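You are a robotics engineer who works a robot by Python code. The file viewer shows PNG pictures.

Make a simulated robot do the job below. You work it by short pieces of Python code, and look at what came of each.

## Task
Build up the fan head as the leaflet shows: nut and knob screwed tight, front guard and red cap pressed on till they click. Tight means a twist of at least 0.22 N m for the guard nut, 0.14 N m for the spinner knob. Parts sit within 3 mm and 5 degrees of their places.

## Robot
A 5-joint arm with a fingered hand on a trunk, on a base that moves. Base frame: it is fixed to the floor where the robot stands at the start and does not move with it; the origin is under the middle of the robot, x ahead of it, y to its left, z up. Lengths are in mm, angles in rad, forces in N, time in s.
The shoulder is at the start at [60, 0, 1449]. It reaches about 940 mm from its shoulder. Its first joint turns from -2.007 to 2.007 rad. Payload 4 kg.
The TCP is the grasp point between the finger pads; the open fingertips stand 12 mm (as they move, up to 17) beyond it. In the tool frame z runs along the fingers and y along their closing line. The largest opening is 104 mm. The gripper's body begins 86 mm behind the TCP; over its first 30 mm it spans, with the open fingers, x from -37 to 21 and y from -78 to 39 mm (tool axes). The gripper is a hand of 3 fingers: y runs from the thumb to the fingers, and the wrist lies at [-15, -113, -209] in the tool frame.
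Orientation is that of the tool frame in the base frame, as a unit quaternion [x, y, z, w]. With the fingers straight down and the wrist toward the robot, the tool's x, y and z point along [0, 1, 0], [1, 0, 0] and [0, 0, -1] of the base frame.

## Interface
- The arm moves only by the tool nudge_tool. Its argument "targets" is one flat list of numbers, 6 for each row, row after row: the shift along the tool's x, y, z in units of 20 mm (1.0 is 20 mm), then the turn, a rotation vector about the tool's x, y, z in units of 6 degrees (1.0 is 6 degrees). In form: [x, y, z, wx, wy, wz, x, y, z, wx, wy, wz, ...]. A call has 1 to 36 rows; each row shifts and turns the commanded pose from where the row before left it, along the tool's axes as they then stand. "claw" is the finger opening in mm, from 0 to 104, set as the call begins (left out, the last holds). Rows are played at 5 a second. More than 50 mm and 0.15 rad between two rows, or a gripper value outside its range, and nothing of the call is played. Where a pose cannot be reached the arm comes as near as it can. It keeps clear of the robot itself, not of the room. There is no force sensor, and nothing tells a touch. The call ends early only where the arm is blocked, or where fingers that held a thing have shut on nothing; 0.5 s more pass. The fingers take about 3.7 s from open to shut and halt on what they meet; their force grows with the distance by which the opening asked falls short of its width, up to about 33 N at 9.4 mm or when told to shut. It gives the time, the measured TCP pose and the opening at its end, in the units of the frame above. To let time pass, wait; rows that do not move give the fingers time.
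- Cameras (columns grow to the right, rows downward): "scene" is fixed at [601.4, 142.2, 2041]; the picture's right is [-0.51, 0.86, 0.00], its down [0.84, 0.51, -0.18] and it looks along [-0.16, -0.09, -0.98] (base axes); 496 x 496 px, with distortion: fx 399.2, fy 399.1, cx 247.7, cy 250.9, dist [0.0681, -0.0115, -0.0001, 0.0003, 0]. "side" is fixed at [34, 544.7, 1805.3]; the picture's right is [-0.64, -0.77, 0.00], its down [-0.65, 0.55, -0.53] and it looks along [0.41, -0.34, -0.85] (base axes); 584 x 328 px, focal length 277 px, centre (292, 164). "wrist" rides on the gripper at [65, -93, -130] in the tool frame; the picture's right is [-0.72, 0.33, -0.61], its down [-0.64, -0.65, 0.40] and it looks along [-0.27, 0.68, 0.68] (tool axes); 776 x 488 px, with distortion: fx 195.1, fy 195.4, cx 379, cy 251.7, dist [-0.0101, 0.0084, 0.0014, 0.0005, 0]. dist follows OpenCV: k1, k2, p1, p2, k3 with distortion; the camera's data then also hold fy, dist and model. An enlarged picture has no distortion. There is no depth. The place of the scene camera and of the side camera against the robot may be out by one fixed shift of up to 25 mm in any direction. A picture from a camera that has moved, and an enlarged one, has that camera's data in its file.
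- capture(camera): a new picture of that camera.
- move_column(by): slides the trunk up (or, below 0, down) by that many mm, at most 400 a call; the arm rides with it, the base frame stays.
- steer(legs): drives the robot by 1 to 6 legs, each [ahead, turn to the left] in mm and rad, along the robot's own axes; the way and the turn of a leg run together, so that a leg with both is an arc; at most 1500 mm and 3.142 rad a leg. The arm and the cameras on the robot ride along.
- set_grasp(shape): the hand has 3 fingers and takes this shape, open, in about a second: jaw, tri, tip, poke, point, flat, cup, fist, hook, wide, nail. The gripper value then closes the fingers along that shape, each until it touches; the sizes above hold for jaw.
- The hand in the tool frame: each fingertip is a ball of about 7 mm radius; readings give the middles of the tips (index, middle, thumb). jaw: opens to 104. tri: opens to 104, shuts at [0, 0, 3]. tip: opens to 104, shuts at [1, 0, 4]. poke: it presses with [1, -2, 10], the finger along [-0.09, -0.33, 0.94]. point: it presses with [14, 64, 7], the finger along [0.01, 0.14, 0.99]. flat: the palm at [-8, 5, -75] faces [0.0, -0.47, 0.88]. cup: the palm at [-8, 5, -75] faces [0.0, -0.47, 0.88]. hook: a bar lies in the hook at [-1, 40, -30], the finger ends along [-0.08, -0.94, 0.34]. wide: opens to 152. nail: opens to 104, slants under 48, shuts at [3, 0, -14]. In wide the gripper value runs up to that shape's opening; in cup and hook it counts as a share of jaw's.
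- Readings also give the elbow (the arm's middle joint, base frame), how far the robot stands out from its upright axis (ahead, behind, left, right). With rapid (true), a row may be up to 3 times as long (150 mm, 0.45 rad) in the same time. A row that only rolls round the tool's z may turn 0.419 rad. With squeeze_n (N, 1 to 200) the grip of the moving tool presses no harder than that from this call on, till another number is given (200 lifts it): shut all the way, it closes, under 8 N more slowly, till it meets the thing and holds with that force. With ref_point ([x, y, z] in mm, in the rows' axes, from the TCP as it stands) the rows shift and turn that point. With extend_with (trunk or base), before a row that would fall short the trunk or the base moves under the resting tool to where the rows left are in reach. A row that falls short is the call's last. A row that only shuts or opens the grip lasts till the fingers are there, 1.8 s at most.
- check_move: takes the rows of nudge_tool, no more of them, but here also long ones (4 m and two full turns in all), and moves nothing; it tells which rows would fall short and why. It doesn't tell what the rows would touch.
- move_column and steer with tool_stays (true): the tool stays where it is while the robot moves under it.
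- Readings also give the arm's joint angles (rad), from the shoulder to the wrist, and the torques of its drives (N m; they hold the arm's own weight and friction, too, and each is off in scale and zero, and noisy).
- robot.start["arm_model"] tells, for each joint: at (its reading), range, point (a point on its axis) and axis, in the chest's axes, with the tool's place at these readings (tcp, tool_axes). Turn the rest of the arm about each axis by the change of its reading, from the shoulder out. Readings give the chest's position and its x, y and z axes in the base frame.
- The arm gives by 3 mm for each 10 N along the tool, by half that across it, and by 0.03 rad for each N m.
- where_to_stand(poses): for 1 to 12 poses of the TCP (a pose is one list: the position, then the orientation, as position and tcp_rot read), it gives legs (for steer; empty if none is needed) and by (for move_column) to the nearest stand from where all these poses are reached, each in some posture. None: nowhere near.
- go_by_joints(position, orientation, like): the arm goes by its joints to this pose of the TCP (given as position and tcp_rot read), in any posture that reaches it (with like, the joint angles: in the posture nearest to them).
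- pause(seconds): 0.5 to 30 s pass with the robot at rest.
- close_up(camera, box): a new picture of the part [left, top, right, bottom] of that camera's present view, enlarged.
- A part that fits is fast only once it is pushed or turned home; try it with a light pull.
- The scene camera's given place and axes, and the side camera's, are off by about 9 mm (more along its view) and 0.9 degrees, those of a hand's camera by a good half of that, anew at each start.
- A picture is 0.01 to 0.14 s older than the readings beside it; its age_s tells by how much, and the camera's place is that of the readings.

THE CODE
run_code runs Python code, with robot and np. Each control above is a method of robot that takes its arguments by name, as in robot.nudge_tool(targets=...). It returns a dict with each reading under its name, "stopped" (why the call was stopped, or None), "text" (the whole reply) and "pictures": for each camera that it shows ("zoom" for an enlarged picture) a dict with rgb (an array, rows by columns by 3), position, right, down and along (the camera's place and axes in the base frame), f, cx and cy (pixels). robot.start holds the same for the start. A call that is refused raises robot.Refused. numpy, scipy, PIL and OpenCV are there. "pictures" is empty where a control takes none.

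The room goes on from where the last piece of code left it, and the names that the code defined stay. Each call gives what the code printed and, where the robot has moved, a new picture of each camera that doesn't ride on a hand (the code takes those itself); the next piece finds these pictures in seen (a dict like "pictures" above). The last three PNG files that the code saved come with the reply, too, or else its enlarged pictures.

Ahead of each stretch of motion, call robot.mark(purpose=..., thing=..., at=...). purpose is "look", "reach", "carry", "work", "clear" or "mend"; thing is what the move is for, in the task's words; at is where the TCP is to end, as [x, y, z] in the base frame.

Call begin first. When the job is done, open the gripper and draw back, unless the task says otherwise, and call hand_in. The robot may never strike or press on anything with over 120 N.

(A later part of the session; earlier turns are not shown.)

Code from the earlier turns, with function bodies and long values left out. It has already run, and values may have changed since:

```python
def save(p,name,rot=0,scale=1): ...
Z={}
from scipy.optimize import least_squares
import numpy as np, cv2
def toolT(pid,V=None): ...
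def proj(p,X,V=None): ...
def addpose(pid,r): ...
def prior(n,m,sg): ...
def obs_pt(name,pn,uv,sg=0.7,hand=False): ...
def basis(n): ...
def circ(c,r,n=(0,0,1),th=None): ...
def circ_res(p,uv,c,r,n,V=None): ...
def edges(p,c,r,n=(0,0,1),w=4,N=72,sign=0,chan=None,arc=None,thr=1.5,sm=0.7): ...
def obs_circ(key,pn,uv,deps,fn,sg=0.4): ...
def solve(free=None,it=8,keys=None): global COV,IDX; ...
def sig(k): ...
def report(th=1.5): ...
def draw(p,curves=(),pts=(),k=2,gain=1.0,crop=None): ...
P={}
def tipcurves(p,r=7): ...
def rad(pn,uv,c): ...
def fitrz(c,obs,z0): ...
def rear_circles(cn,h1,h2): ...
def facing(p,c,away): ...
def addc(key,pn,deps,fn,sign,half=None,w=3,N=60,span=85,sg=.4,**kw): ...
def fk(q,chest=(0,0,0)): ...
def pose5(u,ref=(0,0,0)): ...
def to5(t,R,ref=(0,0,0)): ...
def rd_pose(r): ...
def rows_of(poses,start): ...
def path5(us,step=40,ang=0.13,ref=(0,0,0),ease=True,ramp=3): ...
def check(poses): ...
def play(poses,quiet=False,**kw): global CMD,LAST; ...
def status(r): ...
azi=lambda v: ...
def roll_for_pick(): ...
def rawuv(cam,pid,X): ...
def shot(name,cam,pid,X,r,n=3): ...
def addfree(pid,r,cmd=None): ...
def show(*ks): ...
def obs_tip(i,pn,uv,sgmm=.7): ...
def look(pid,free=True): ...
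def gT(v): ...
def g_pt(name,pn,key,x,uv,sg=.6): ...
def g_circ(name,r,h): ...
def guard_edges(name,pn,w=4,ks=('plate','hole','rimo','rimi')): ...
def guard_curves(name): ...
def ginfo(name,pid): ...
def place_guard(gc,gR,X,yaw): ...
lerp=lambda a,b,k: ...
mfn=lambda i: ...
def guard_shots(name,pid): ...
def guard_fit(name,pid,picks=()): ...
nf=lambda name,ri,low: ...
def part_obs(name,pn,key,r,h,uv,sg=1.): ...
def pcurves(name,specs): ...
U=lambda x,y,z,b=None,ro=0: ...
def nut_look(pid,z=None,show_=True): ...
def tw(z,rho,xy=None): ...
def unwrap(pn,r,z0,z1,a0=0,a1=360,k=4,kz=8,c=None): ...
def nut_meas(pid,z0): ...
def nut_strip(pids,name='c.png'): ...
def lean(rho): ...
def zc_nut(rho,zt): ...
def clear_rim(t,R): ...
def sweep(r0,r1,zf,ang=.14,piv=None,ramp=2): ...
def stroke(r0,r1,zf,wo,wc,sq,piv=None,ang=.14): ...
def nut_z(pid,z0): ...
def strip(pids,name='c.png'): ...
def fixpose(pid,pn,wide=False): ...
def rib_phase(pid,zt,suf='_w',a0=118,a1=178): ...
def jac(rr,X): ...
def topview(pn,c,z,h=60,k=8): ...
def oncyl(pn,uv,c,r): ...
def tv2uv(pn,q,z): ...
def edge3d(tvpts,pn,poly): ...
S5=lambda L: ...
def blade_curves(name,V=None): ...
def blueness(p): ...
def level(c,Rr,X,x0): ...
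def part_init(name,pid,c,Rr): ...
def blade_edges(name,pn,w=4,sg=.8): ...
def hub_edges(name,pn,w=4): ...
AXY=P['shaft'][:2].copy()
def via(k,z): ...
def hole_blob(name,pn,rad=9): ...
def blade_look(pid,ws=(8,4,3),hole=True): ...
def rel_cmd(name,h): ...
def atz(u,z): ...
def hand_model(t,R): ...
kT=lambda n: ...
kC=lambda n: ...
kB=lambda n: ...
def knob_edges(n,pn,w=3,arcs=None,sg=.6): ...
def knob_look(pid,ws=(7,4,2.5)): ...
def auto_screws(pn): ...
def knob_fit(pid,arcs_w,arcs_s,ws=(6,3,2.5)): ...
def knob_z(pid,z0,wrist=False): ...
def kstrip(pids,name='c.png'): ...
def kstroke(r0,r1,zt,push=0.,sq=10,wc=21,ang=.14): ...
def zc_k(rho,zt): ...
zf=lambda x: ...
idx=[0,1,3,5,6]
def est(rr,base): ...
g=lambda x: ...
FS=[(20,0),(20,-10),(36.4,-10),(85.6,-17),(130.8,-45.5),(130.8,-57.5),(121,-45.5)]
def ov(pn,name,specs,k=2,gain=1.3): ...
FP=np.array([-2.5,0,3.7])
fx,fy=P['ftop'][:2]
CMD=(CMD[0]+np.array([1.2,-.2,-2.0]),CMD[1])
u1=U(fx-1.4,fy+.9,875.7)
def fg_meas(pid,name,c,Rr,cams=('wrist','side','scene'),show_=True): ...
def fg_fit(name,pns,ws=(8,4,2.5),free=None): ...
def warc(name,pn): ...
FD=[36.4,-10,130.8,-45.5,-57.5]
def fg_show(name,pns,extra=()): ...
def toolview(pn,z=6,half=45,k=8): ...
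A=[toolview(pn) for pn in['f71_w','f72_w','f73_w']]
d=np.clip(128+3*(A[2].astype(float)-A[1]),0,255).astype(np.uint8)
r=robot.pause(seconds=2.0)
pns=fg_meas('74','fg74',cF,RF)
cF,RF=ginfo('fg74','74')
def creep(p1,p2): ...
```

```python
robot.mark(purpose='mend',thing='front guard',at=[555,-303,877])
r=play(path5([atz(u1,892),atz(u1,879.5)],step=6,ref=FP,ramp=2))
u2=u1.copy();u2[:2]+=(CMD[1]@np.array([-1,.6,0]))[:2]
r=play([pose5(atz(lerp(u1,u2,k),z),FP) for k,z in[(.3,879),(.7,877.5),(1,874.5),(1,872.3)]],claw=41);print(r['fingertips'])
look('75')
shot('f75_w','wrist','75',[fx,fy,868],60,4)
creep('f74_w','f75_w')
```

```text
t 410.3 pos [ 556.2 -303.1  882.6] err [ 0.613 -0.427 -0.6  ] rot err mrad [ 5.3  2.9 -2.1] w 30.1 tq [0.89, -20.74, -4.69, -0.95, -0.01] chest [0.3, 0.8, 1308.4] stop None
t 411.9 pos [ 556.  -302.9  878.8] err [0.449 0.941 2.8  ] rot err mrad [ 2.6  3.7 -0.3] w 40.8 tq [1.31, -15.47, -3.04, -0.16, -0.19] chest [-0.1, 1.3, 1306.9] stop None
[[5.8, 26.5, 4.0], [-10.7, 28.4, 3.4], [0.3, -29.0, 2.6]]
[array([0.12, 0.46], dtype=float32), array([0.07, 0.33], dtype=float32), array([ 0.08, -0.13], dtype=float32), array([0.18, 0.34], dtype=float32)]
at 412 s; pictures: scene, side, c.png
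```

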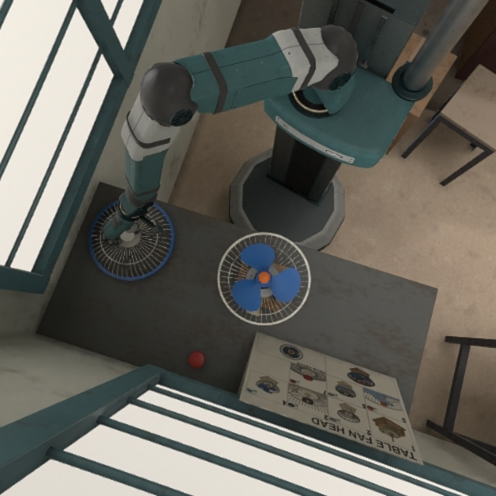

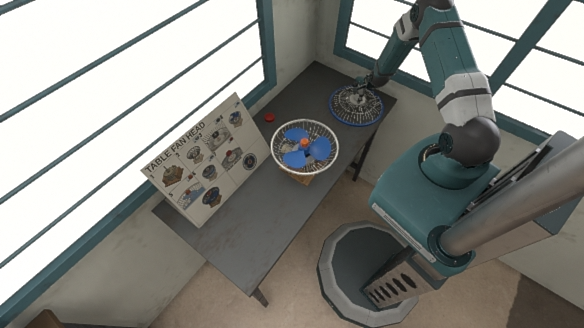

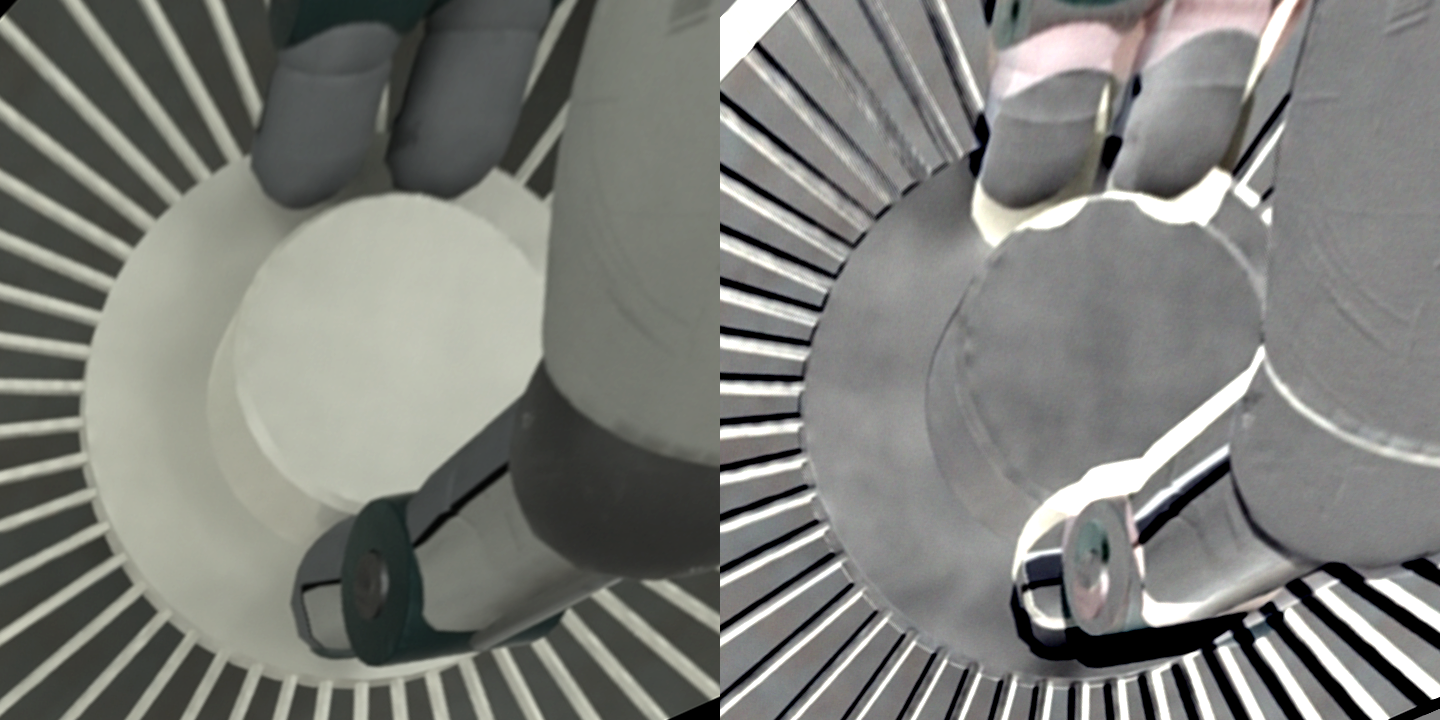

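```python
robot.mark(purpose='mend',thing='front guard',at=[555,-303,877])
r=play([pose5(atz(u2,z),FP) for z in(872,871.5,871.2,871.2)],claw=26,squeeze_n=14);print(r['fingertips'])
look('76')
shot('f76_w','wrist','76',[fx,fy,868],60,4)
creep('f71_w','f76_w')
def wfit(pid,c,Rr):
    name='fw'+pid;pn=f'f{pid}_w';part_init(name,pid,c,Rr);prior(name,P[name].copy(),[30,30,30,3,3,1])
    a=azi(toolT(pid)[1][:,1])
    for w in(14,6,4):
        addc(name+'pl',pn,[name],g_circ(name,36.4,-10),-1,w=w,N=120,sg=1.,thr=3,arc=(a+25,a+200))
        uv=edges(Z[pn],*g_circ(name,84.4,-17)(P),w=w,N=200,sign=1,thr=8,arc=(a+20,a+200));part_obs(name,pn,'ri',84.4,-17,uv)
        solve([name])
    return ginfo(name,pid)
for pid in['71','75','76']: wfit(pid,[-3,-1,4.5],toolT(pid)[1].T)
_=wfit('74',cF,RF)
```

```text
t 413.7 pos [ 556.1 -302.4  878.4] err [0.549 1.441 3.5  ] rot err mrad [ 2.6  3.7 -0.3] w 32.3 tq [1.76, -16.22, -2.93, -0.48, -0.08] chest [-0.3, 1.7, 1306.8] stop None
[[5.4, 20.2, 3.9], [-10.9, 21.1, 2.9], [-0.2, -25.1, 3.2]]
[array([0.36, 0.97], dtype=float32), array([0.09, 0.77], dtype=float32), array([0.05, 0.58], dtype=float32), array([0.75, 0.94], dtype=float32)]
centre [ 554.291 -306.951  870.517] normal [-0.002 -0.     1.   ] tilt 0.12042588297473562 yaw -2.6087572537545944e-05 | in hand: c [-4.023  1.31   9.174] tilt along h 34.29503823655045 along x -0.0033083108942425364
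centre [ 553.901 -306.729  868.476] normal [-0.002 -0.     1.   ] tilt 0.13070186815798585 yaw -3.027103822288249e-05 | in hand: c [-3.838  0.278  8.923] tilt along h 34.30741782158712 along x -0.08810675329382854
centre [ 553.808 -306.943  868.207] normal [-0.002 -0.     1.   ] tilt 0.12309190918290008 yaw -1.731733793031085e-05 | in hand: c [-4.306  0.409  8.442] tilt along h 34.3066097472946 along x -0.07581152857715107
centre [ 553.913 -306.504  883.428] normal [-0.015 -0.045  0.999] tilt 2.7287600146458484 yaw -0.030923166827292917 | in hand: c [-4.387  1.041 11.413] tilt along h 34.894428272412604 along x -2.5517470252558634
at 414 s; pictures: scene, side, c.png
```

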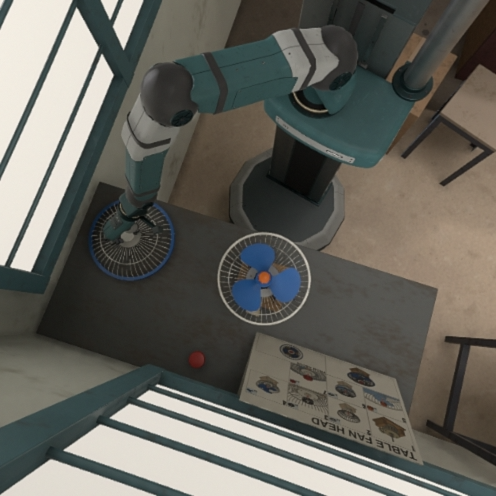

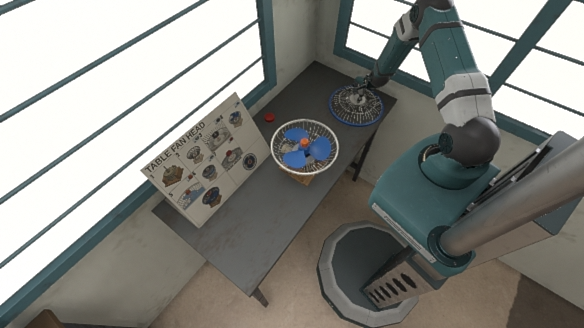

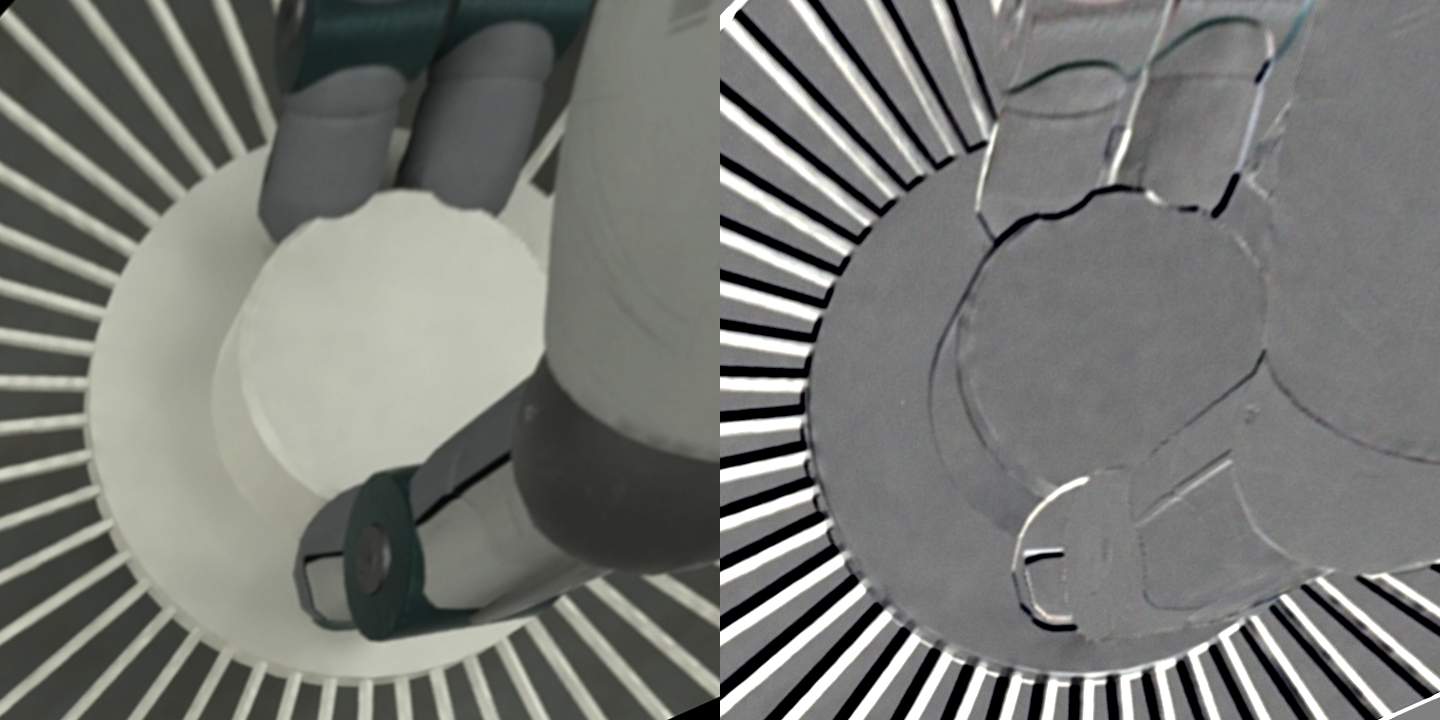

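```python
robot.mark(purpose='carry',thing='front guard',at=[464.7,109.8,1040])
r=play([pose5(atz(u2,z),FP) for z in(871.3,871.5,872,874,877,881,886,890,892)],claw=26,squeeze_n=7);print(r['fingertips'])
look('77')
pns=fg_meas('77','fg77',[-4,0,4.5],toolT('77')[1].T)
fg_fit('fg77',pns[1:]);cF,RF=ginfo('fg77','77')
_=wfit('77',cF,RF)
creep('f76_w','f77_w')
```

```text
t 416.0 pos [ 555.8 -302.8  894.8] err [ 0.249  1.041 -0.9  ] rot err mrad [ 2.6  3.7 -0.3] w 32.3 tq [0.25, -21.23, -5.13, -0.92, 0.02] chest [0.1, -0.7, 1307.2] stop None
[[5.9, 21.1, 4.8], [-11.2, 22.6, 4.3], [-0.2, -25.1, 3.2]]
centre [ 553.737 -308.369  888.421] normal [ 0.022 -0.019  1.   ] tilt 1.64222975285609 yaw 0.011610995360451964 | in hand: c [-5.29   1.141  6.826] tilt along h 35.67026664220921 along x -0.20366825945126701
centre [ 553.833 -308.058  884.883] normal [ 0.02  -0.019  1.   ] tilt 1.6013663665780262 yaw 0.02279327606991357 | in hand: c [-4.977  1.059 10.365] tilt along h 35.6259340684976 along x -0.29733296774822543
[array([0.13, 0.84], dtype=float32), array([-0.36,  1.  ], dtype=float32), array([-0.57,  0.86], dtype=float32), array([0.59, 0.45], dtype=float32)]
at 416 s; pictures: scene, side, c.png
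```

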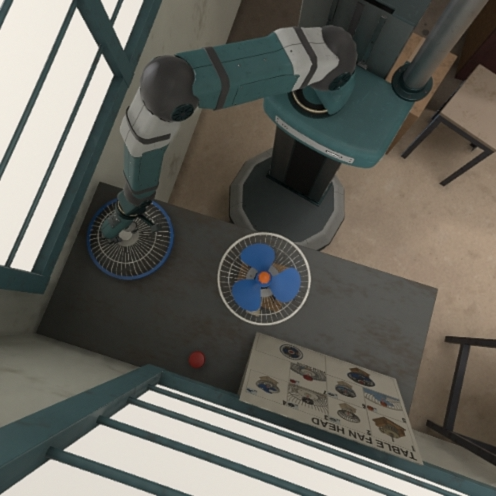

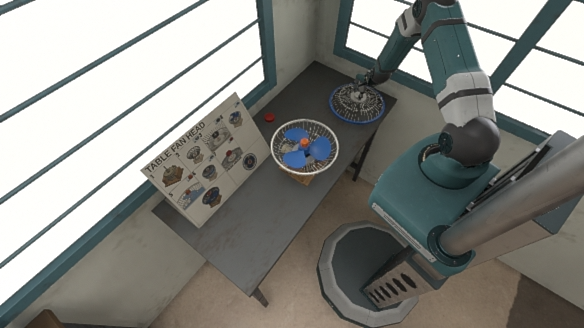

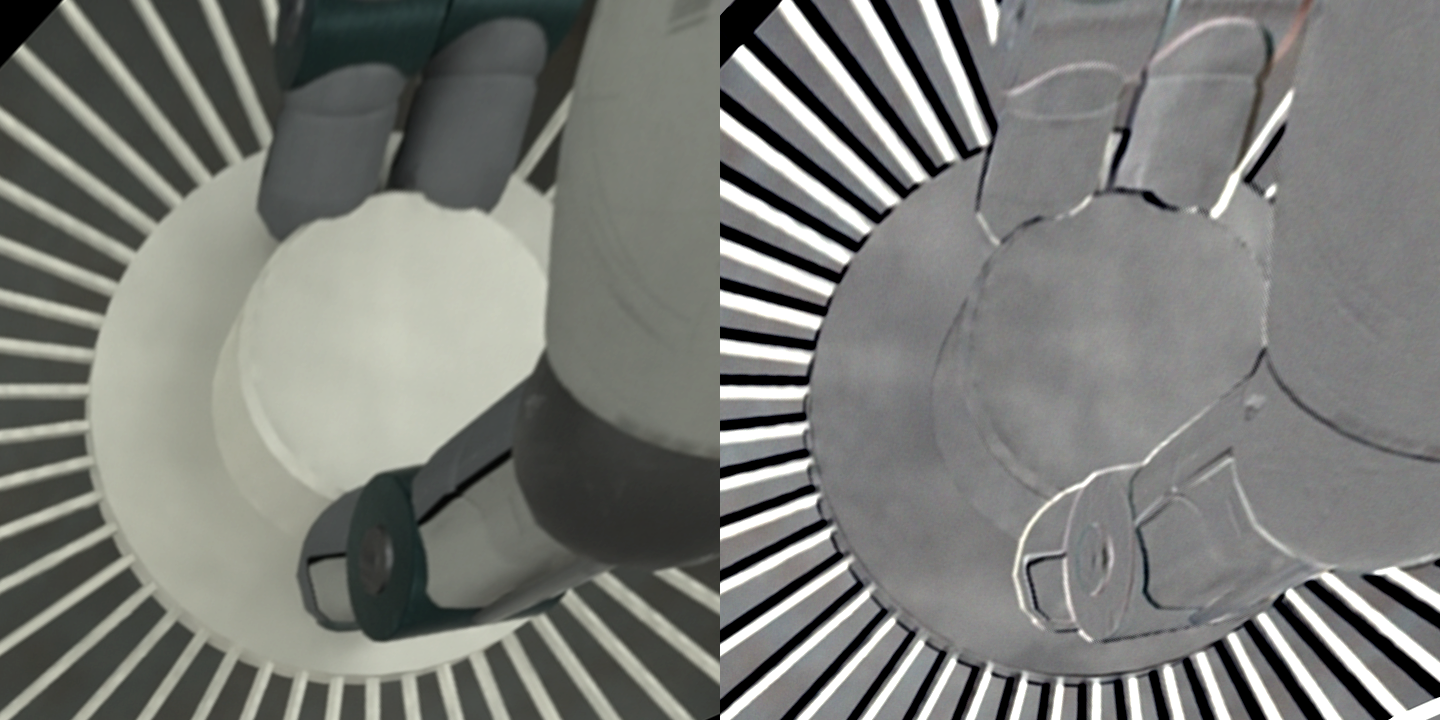

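```python
cR,RR=rel_cmd('fg77',-52);print(cR)
u0=to5(*CMD,cR)[0];u1=U(*AXY,976.5)
us=[u0,via(0.005,872),via(.1,940),via(.3,992),via(.6,1007),via(.88,1005),via(.985,992),u1]
ps=path5(us,step=34,ref=cR,ramp=5);txt=check(ps);print(len(ps),txt);assert 'fall short' not in txt
W=np.array([t+R_@cR for t,R_ in ps]);print(np.c_[np.hypot(*(W[:,:2]-AXY).T),W[:,2]-5.5].round(0).tolist())
D=np.hypot(*(W[:,:2]-AXY).T);assert (W[(D<275)&(D>20),2]-5.5>985).all()
robot.mark(purpose='carry',thing='front guard',at=list(ps[-1][0].round(1)))
r=play(ps);print(r['fingertips'])
look('78')
pns=fg_meas('78','fg78',cF,RF)
fg_fit('fg78',pns[1:],ws=(10,5,2.5));cF,RF=ginfo('fg78','78')
_=wfit('78',cF,RF)
fg_show('fg78',pns);creep('f77_w','f78_w')
```

```text
[-4.597 -0.533 59.257]
20 every row is in reach
fingertips at the last pose, as now bent (base frame): [[482.0, 124.0, 1034.0], [488.0, 108.0, 1034.0], [439.0, 107.0, 1035.0]]
[[426.0, 838.0], [426.0, 851.0], [424.0, 871.0], [414.0, 895.0], [395.0, 922.0], [372.0, 946.0], [345.0, 966.0], [316.0, 981.0], [284.0, 989.0], [251.0, 995.0], [219.0, 999.0], [186.0, 1001.0], [153.0, 1001.0], [119.0, 1001.0], [86.0, 1001.0], [53.0, 1000.0], [27.0, 996.0], [9.0, 988.0], [2.0, 977.0], [0.0, 971.0]]
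t 421.0 pos [ 463.4  115.4 1037.2] err [-0.766  1.063  1.443] rot err mrad [ 2.1  6.  -5.8] w 32.8 tq [0.41, -13.9, -3.76, -0.88, 0.02] chest [-0.0, -0.4, 1307.2] stop None
[[5.9, 21.0, 2.8], [-11.0, 21.8, 2.6], [0.5, -25.3, 2.8]]
centre [ 464.937  108.295 1032.07 ] normal [ 0.016 -0.007  1.   ] tilt 1.023796405237765 yaw 46.5960255375189 | in hand: c [-6.668 -0.409  4.398] tilt along h 35.0172875543599 along x -0.5079347235429764
centre [ 464.713  110.035 1031.007] normal [ 0.016 -0.006  1.   ] tilt 0.9517666366140386 yaw 46.598834414020025 | in hand: c [-4.927 -0.216  5.463] tilt along h 34.987533522307146 along x -0.43708837467366257
[array([ 0.14, -0.17], dtype=float32), array([ 0.32, -0.18], dtype=float32), array([ 0.33, -0.23], dtype=float32), array([-0.35, -0.03], dtype=float32)]
at 421 s; pictures: scene, side, a.png, b.png, c.png
```

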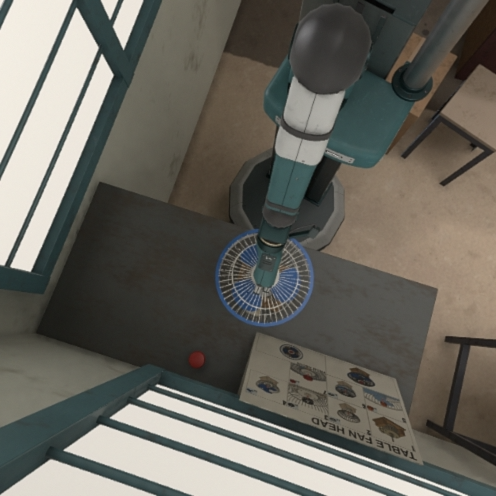

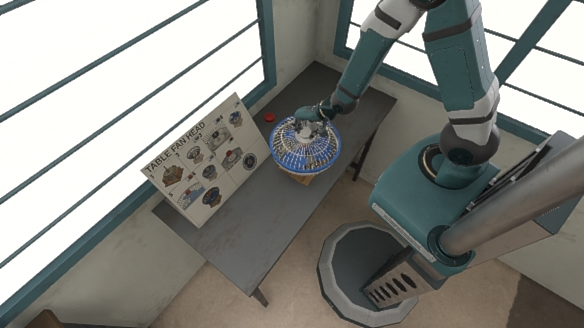

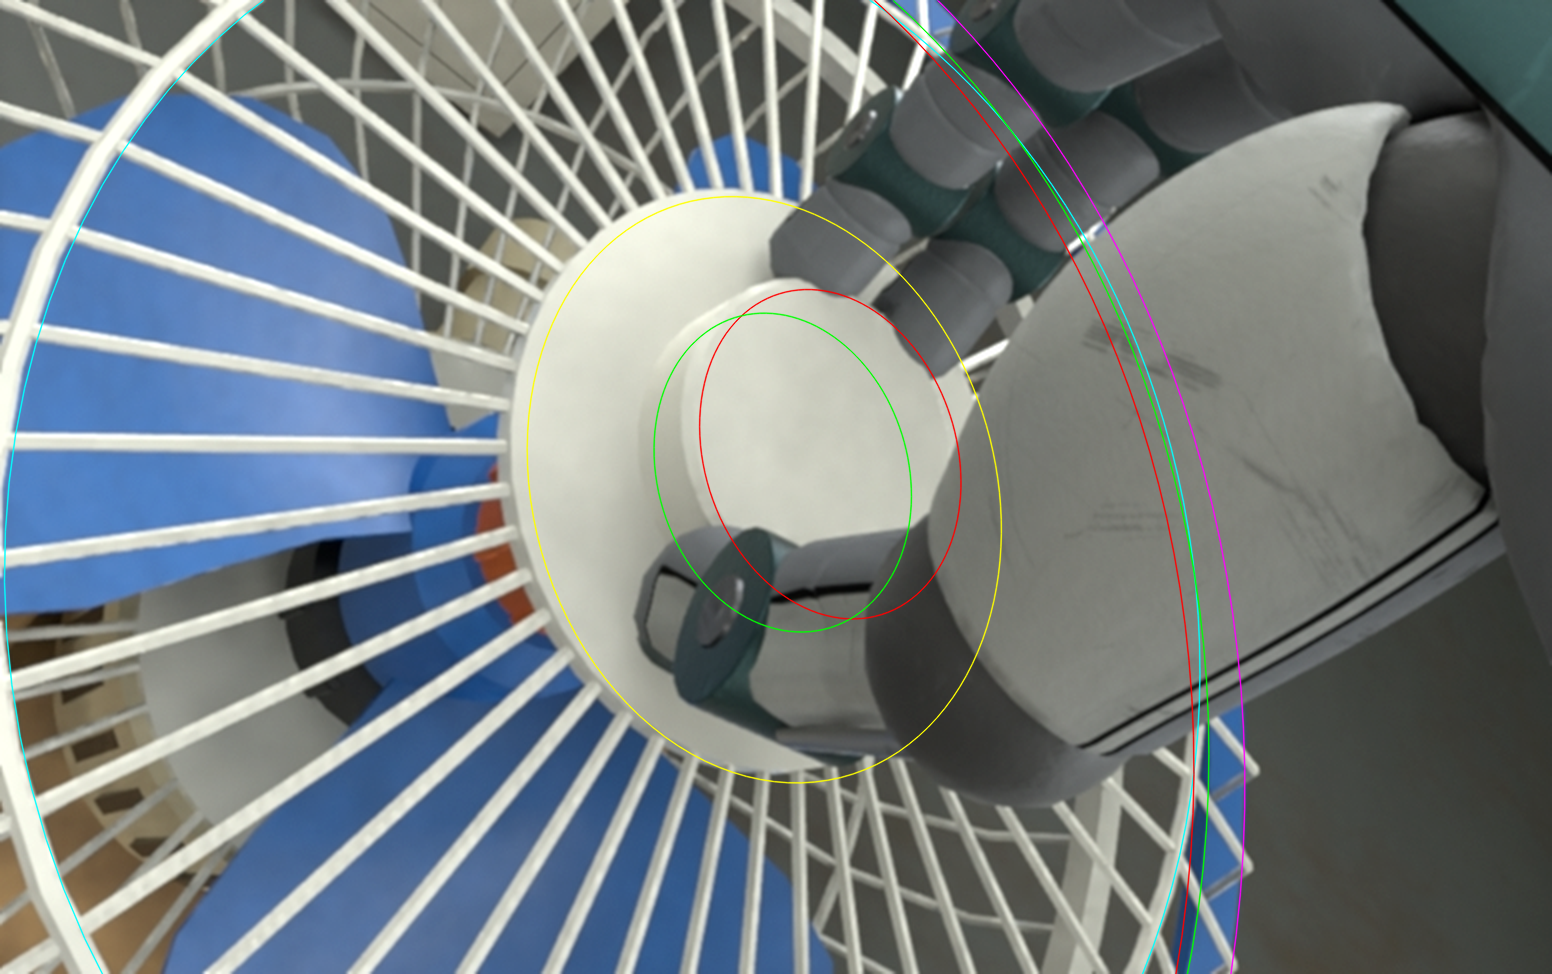

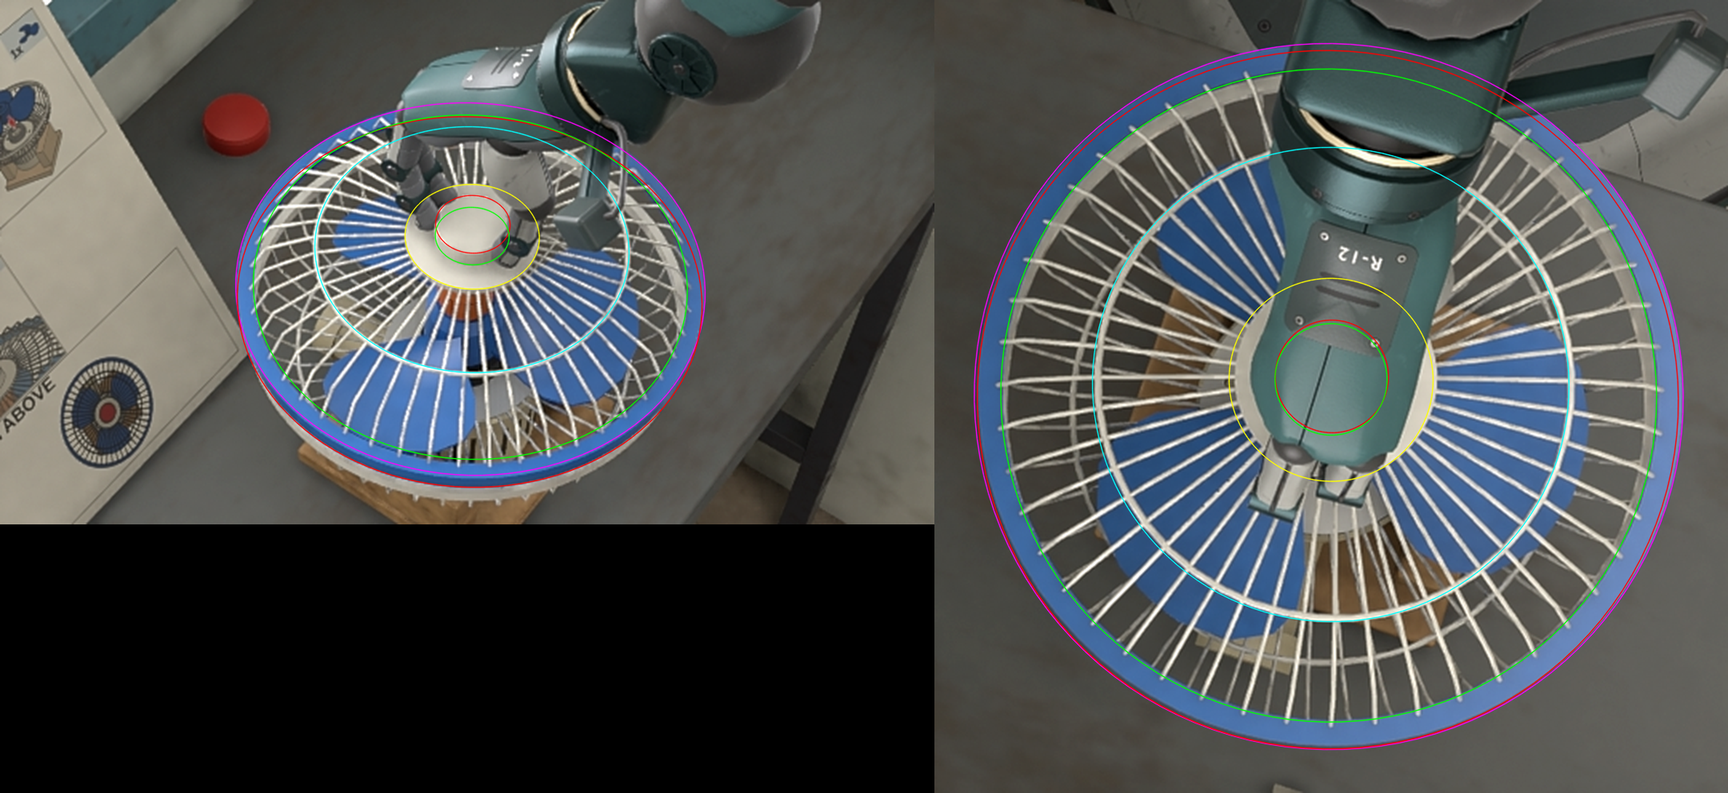

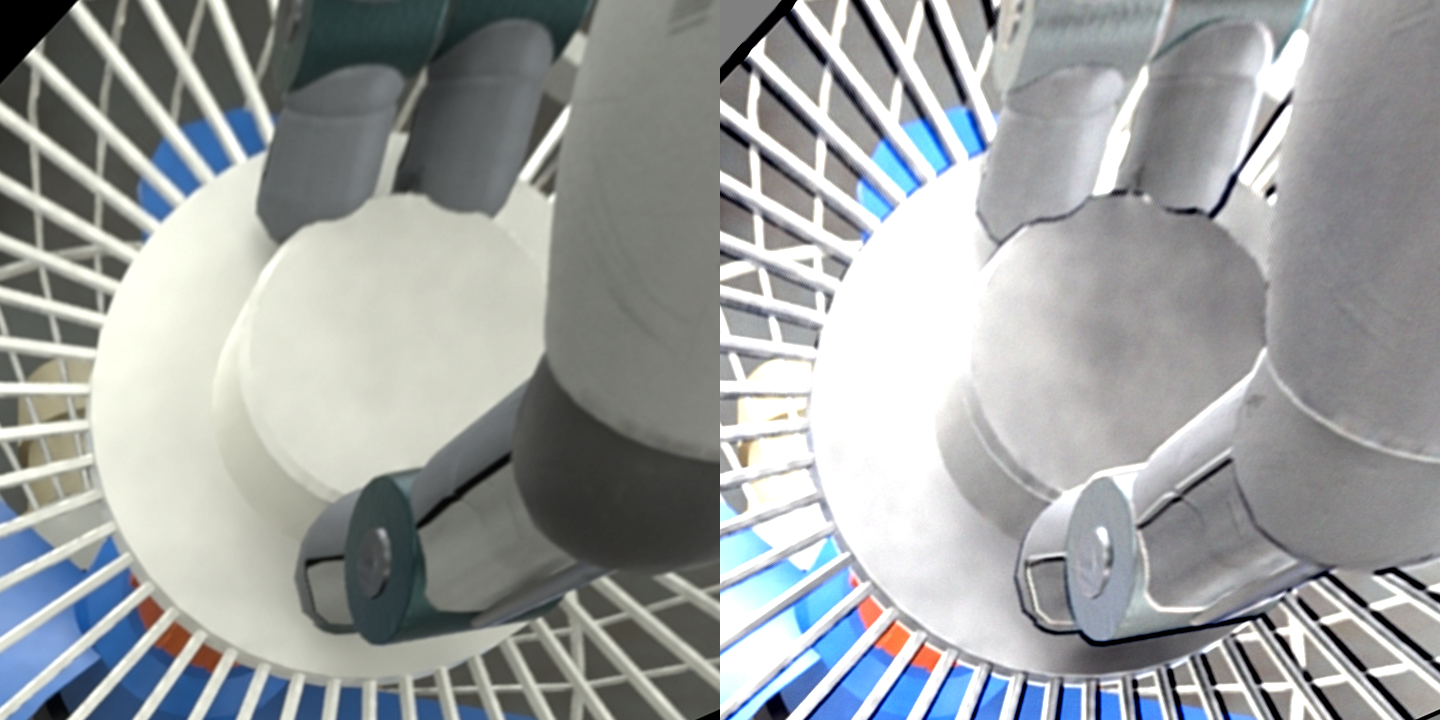

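```python
print(P['g7'],P['rd'])
def rimfit(pns,c0,r0,chan=None,thr=8,hb=-6,free_r=True):
    x=np.r_[c0,0,0,r0]
    for w in(4,2.5):
        obs=[]
        for pn in pns:
            p=Z[pn];n=np.array([x[3],x[4],1.]);n/=np.linalg.norm(n)
            for far,h in[(True,0),(False,hb)]:
                a=facing(p,x[:3],far)
                uv=edges(p,x[:3]+h*n,x[5],n,w=w,N=100,sign=-1,arc=(a-85,a+85),thr=thr,chan=chan)
                if len(uv)>5: obs.append((p,uv,h))
        def f(x):
            n=np.array([x[3],x[4],1.]);n/=np.linalg.norm(n)
            return np.concatenate([circ_res(p,uv,x[:3]+h*n,x[5],n) for p,uv,h in obs]+[[(x[5]-r0)*(0 if free_r else 100)]])
        rr=least_squares(f,x,loss='cauchy',f_scale=.3);x=rr.x
    print(x.round(3),'rms',np.median(np.abs(rr.fun)).round(2),[len(o[1]) for o in obs]);return x,obs
t7,R7=gT(P['g7']);cr=t7+R7[:,2]*P['rd'][4];print(cr)
xr,_=rimfit(['r67_sc','r67_si'],cr,126.3,hb=0)
xr2,_=rimfit(['r67_sc','r67_si'],cr,126.3,hb=-6)
cf=g_circ('fg78',130.8,-45.5)(P)[0];print(cf)
xf,ob=rimfit(['f78_sc','f78_si'],cf,130.8,chan=(-1,0,1),thr=4,hb=-12)
# rectified top view of rim strips
def polar(pn,c,z,r0=112,r1=140,k=3,kr=6):
    p=Z[pn];a=np.radians(np.arange(0,360,1/k));r_=np.arange(r1,r0,-1/kr)[:,None]
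    X=np.stack([c[0]+r_*np.cos(a),c[1]+r_*np.sin(a),z+0*r_*a],-1);uv=proj(p,X).astype(np.float32)
    im=cv2.remap(p['rgb'],uv[...,0],uv[...,1],cv2.INTER_CUBIC).copy()
    for q in(121,126.3,130.8): im[int(round((r1-q)*kr)),::6]=(255,0,0)
    return im
save(np.vstack([polar('r67_sc',xr,xr[2]),polar('f78_sc',xf,xf[2]),polar('r67_si',xr,xr[2]),polar('f78_si',xf,xf[2])]),'a.png')
p=shot('f78b_w','wrist','78',[*AXY,975],150,3)
save(draw(p,pcurves('fg78',FS[4:])+[circ(xr[:3],126.3)],(),2,1.1),'b.png')
```

```text
[ 464.368  109.982  911.421    0.524    1.501 1799.764] [ 48.081  15.383 126.242 120.929  49.965   3.   ]
[464.443 109.956 961.386]
[464.312 109.355 961.628  -0.001  -0.001 126.22 ] rms 0.11 [100, 100, 100, 96]
[464.265 109.394 961.19   -0.004  -0.    126.37 ] rms 0.15 [100, 100, 100, 84]
[464.187 108.611 986.578]
[463.668 108.945 987.73    0.01    0.003 130.12 ] rms 0.2 [75, 97, 65, 100]
at 421 s; pictures: a.png, b.png
```

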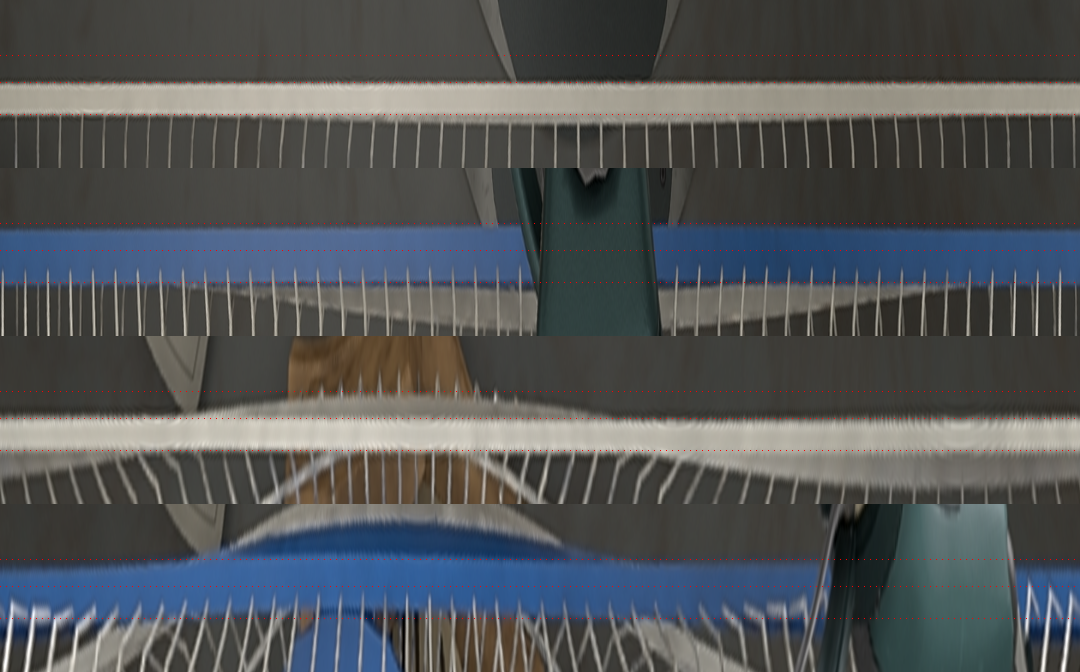

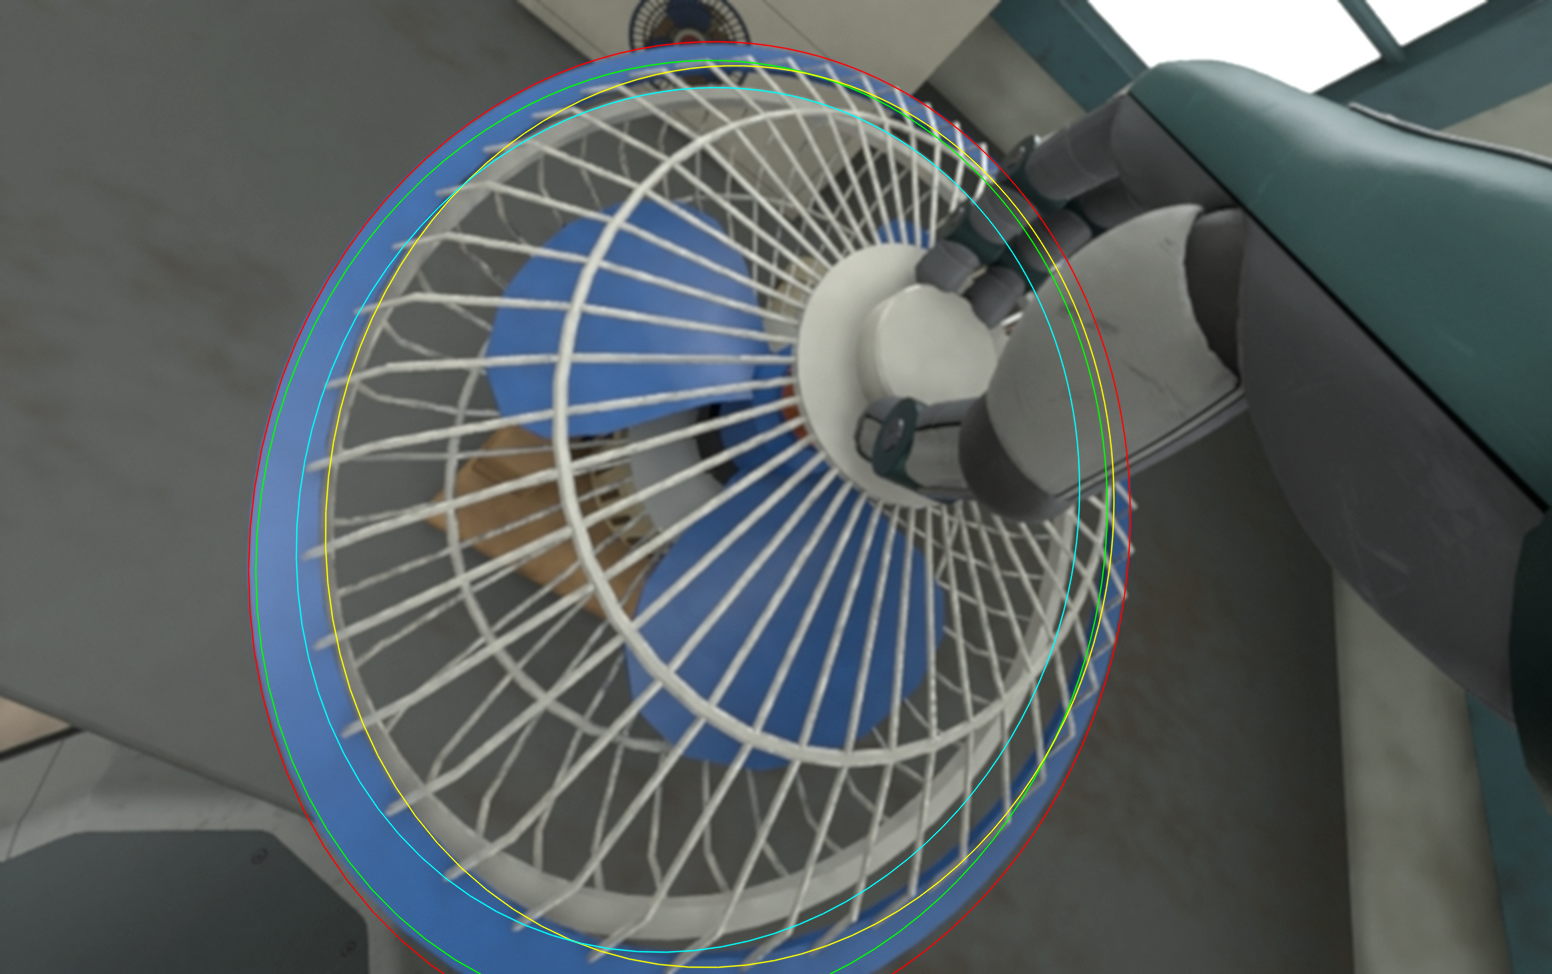

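```python
FD[2]=130.2;FS=[(20,0),(20,-10),(36.4,-10),(85.3,-17),(130.2,-45.5),(130.2,-57.5),(121,-45.5)]
cR,RR=rel_cmd('fg78',-52);u0=to5(*CMD,cR)[0];print(u0)
ul=level(cR,RR,u0[:3],u0[3:]);print(ul)
u1=u0+[.45,.6,-17.5,(ul[3]-u0[3])*.75,0]
ps=path5([u0,atz(u1,u0[2]-8),u1],step=3.5,ref=cR,ramp=2);txt=check(ps);assert 'fall short' not in txt
robot.mark(purpose='carry',thing='front guard',at=list(ps[-1][0].round(1)))
r=play(ps);print(r['fingertips'])
def fg_all(pid,c=None,Rr=None):
    global cF,RF
    look(pid);n='fg'+pid
    pns=fg_meas(pid,n,cF if c is None else c,RF if Rr is None else Rr)
    fg_fit(n,pns[1:],ws=(8,4,2.5));cF,RF=ginfo(n,pid)
    x,_=rimfit(pns[1:],g_circ(n,130.2,-45.5)(P)[0],130.2,chan=(-1,0,1),thr=4,hb=-12)
    fg_show(n,pns);return x
xf=fg_all('79')
```

```text
[464.08  108.656 980.079  37.003  -0.   ]
[464.08  108.656 980.079  37.829  -0.994]
t 422.7 pos [ 464.   114.4 1020. ] err [-0.025 -0.394  1.731] rot err mrad [ 0.6  8.  -4.2] w 32.8 tq [-0.14, -14.37, -3.02, -0.97, -0.01] chest [0.2, -0.4, 1307.2] stop None
[[5.9, 21.0, 2.8], [-11.0, 21.8, 2.6], [0.5, -25.3, 2.8]]
centre [ 464.557  109.376 1015.831] normal [-0.001  0.004  1.   ] tilt 0.257849852660232 yaw 46.70755285995932 | in hand: c [-5.205 -0.729  3.292] tilt along h 34.78993035971707 along x 0.3285082180952749
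[464.544 109.225 970.49   -0.002   0.007 130.101] rms 0.19 [63, 100, 75, 96]
at 423 s; pictures: scene, side, a.png, b.png
```

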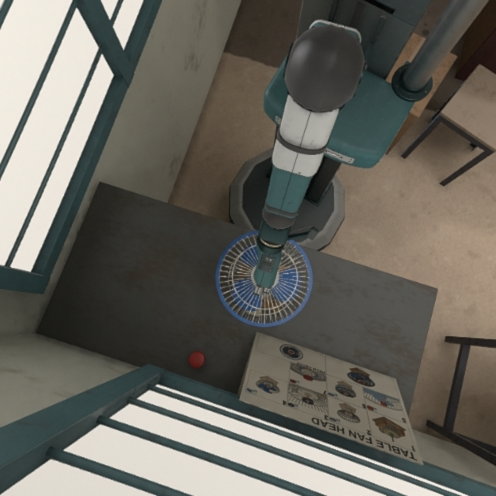

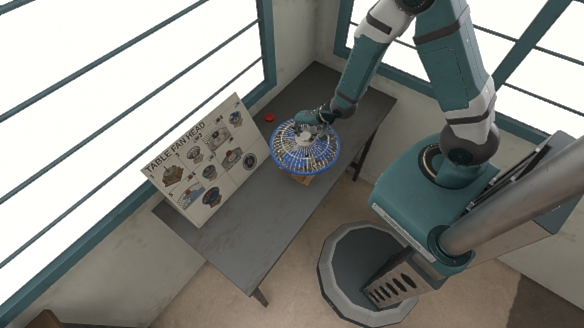

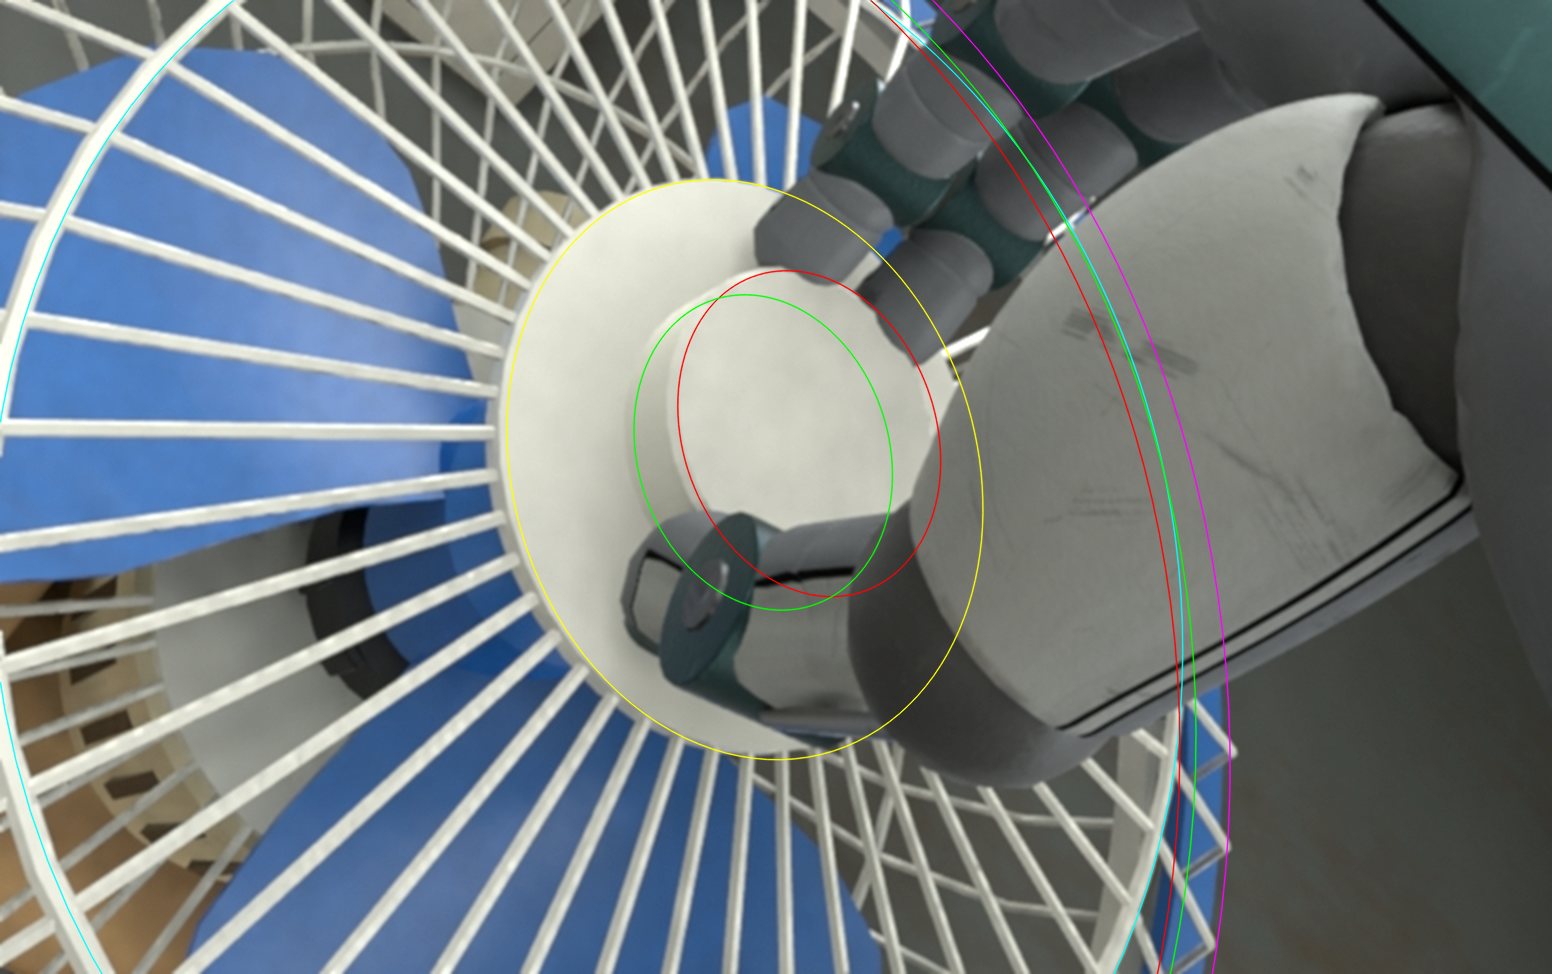

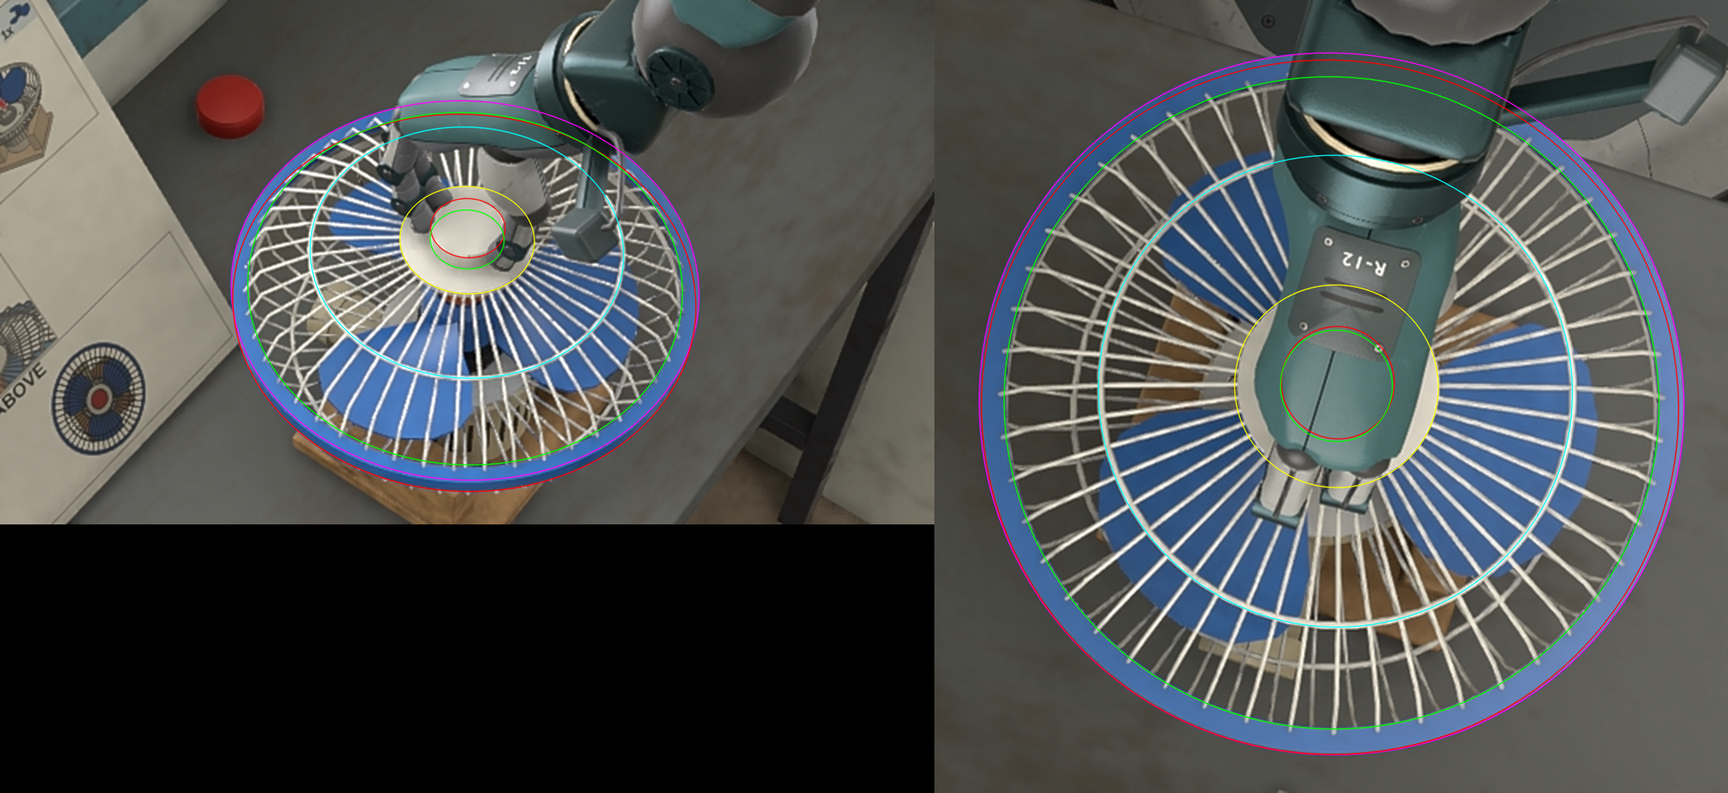

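```python
R79=r;ug=u1.copy()
def force(rr,base):
    X=np.array(rr['position'])-[0,0,10];J=jac(rr,X);d=(np.array(rr['joint torques'])-np.array(base['joint torques']))[idx]
    W=1/np.array([.4,.6,.3,.15,.2]);return np.linalg.lstsq(J[:,:3]*W[:,None],d*W,rcond=None)[0].round(1)
def pressto(dz,step=3,**kw):
    ps=path5([to5(*CMD,cR)[0],atz(ug,ug[2]+dz)],step=step,ref=cR,ramp=2);txt=check(ps);assert 'fall short' not in txt
    robot.mark(purpose='work',thing=THING,at=list(ps[-1][0].round(1)))
    r=play(ps,**kw);print(r['fingertips'],'F',force(r,R79));return r
THING='front guard'
r=pressto(-11)
xf=fg_all('80')
```

```text
t 423.8 pos [ 464.7  113.4 1016.4] err [ 0.675 -1.394  9.131] rot err mrad [ 0.6  8.  -4.2] w 33.9 tq [-0.82, -6.33, 0.0, 0.78, -0.09] chest [0.3, -0.6, 1308.2] stop None
[[5.9, 21.0, 2.8], [-11.0, 21.8, 2.6], [0.9, -25.8, 2.2]] F [  1.6   2.1 -20.2]
centre [ 464.994  108.896 1011.813] normal [ 0.006 -0.008  1.   ] tilt 0.5616614130417538 yaw 46.70719415475839 | in hand: c [-5.203 -0.616  0.011] tilt along h 34.99298248621174 along x -0.4359416070728608
[464.656 109.279 966.416   0.006  -0.006 130.14 ] rms 0.2 [64, 99, 75, 100]
at 424 s; pictures: scene, side, a.png, b.png
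```

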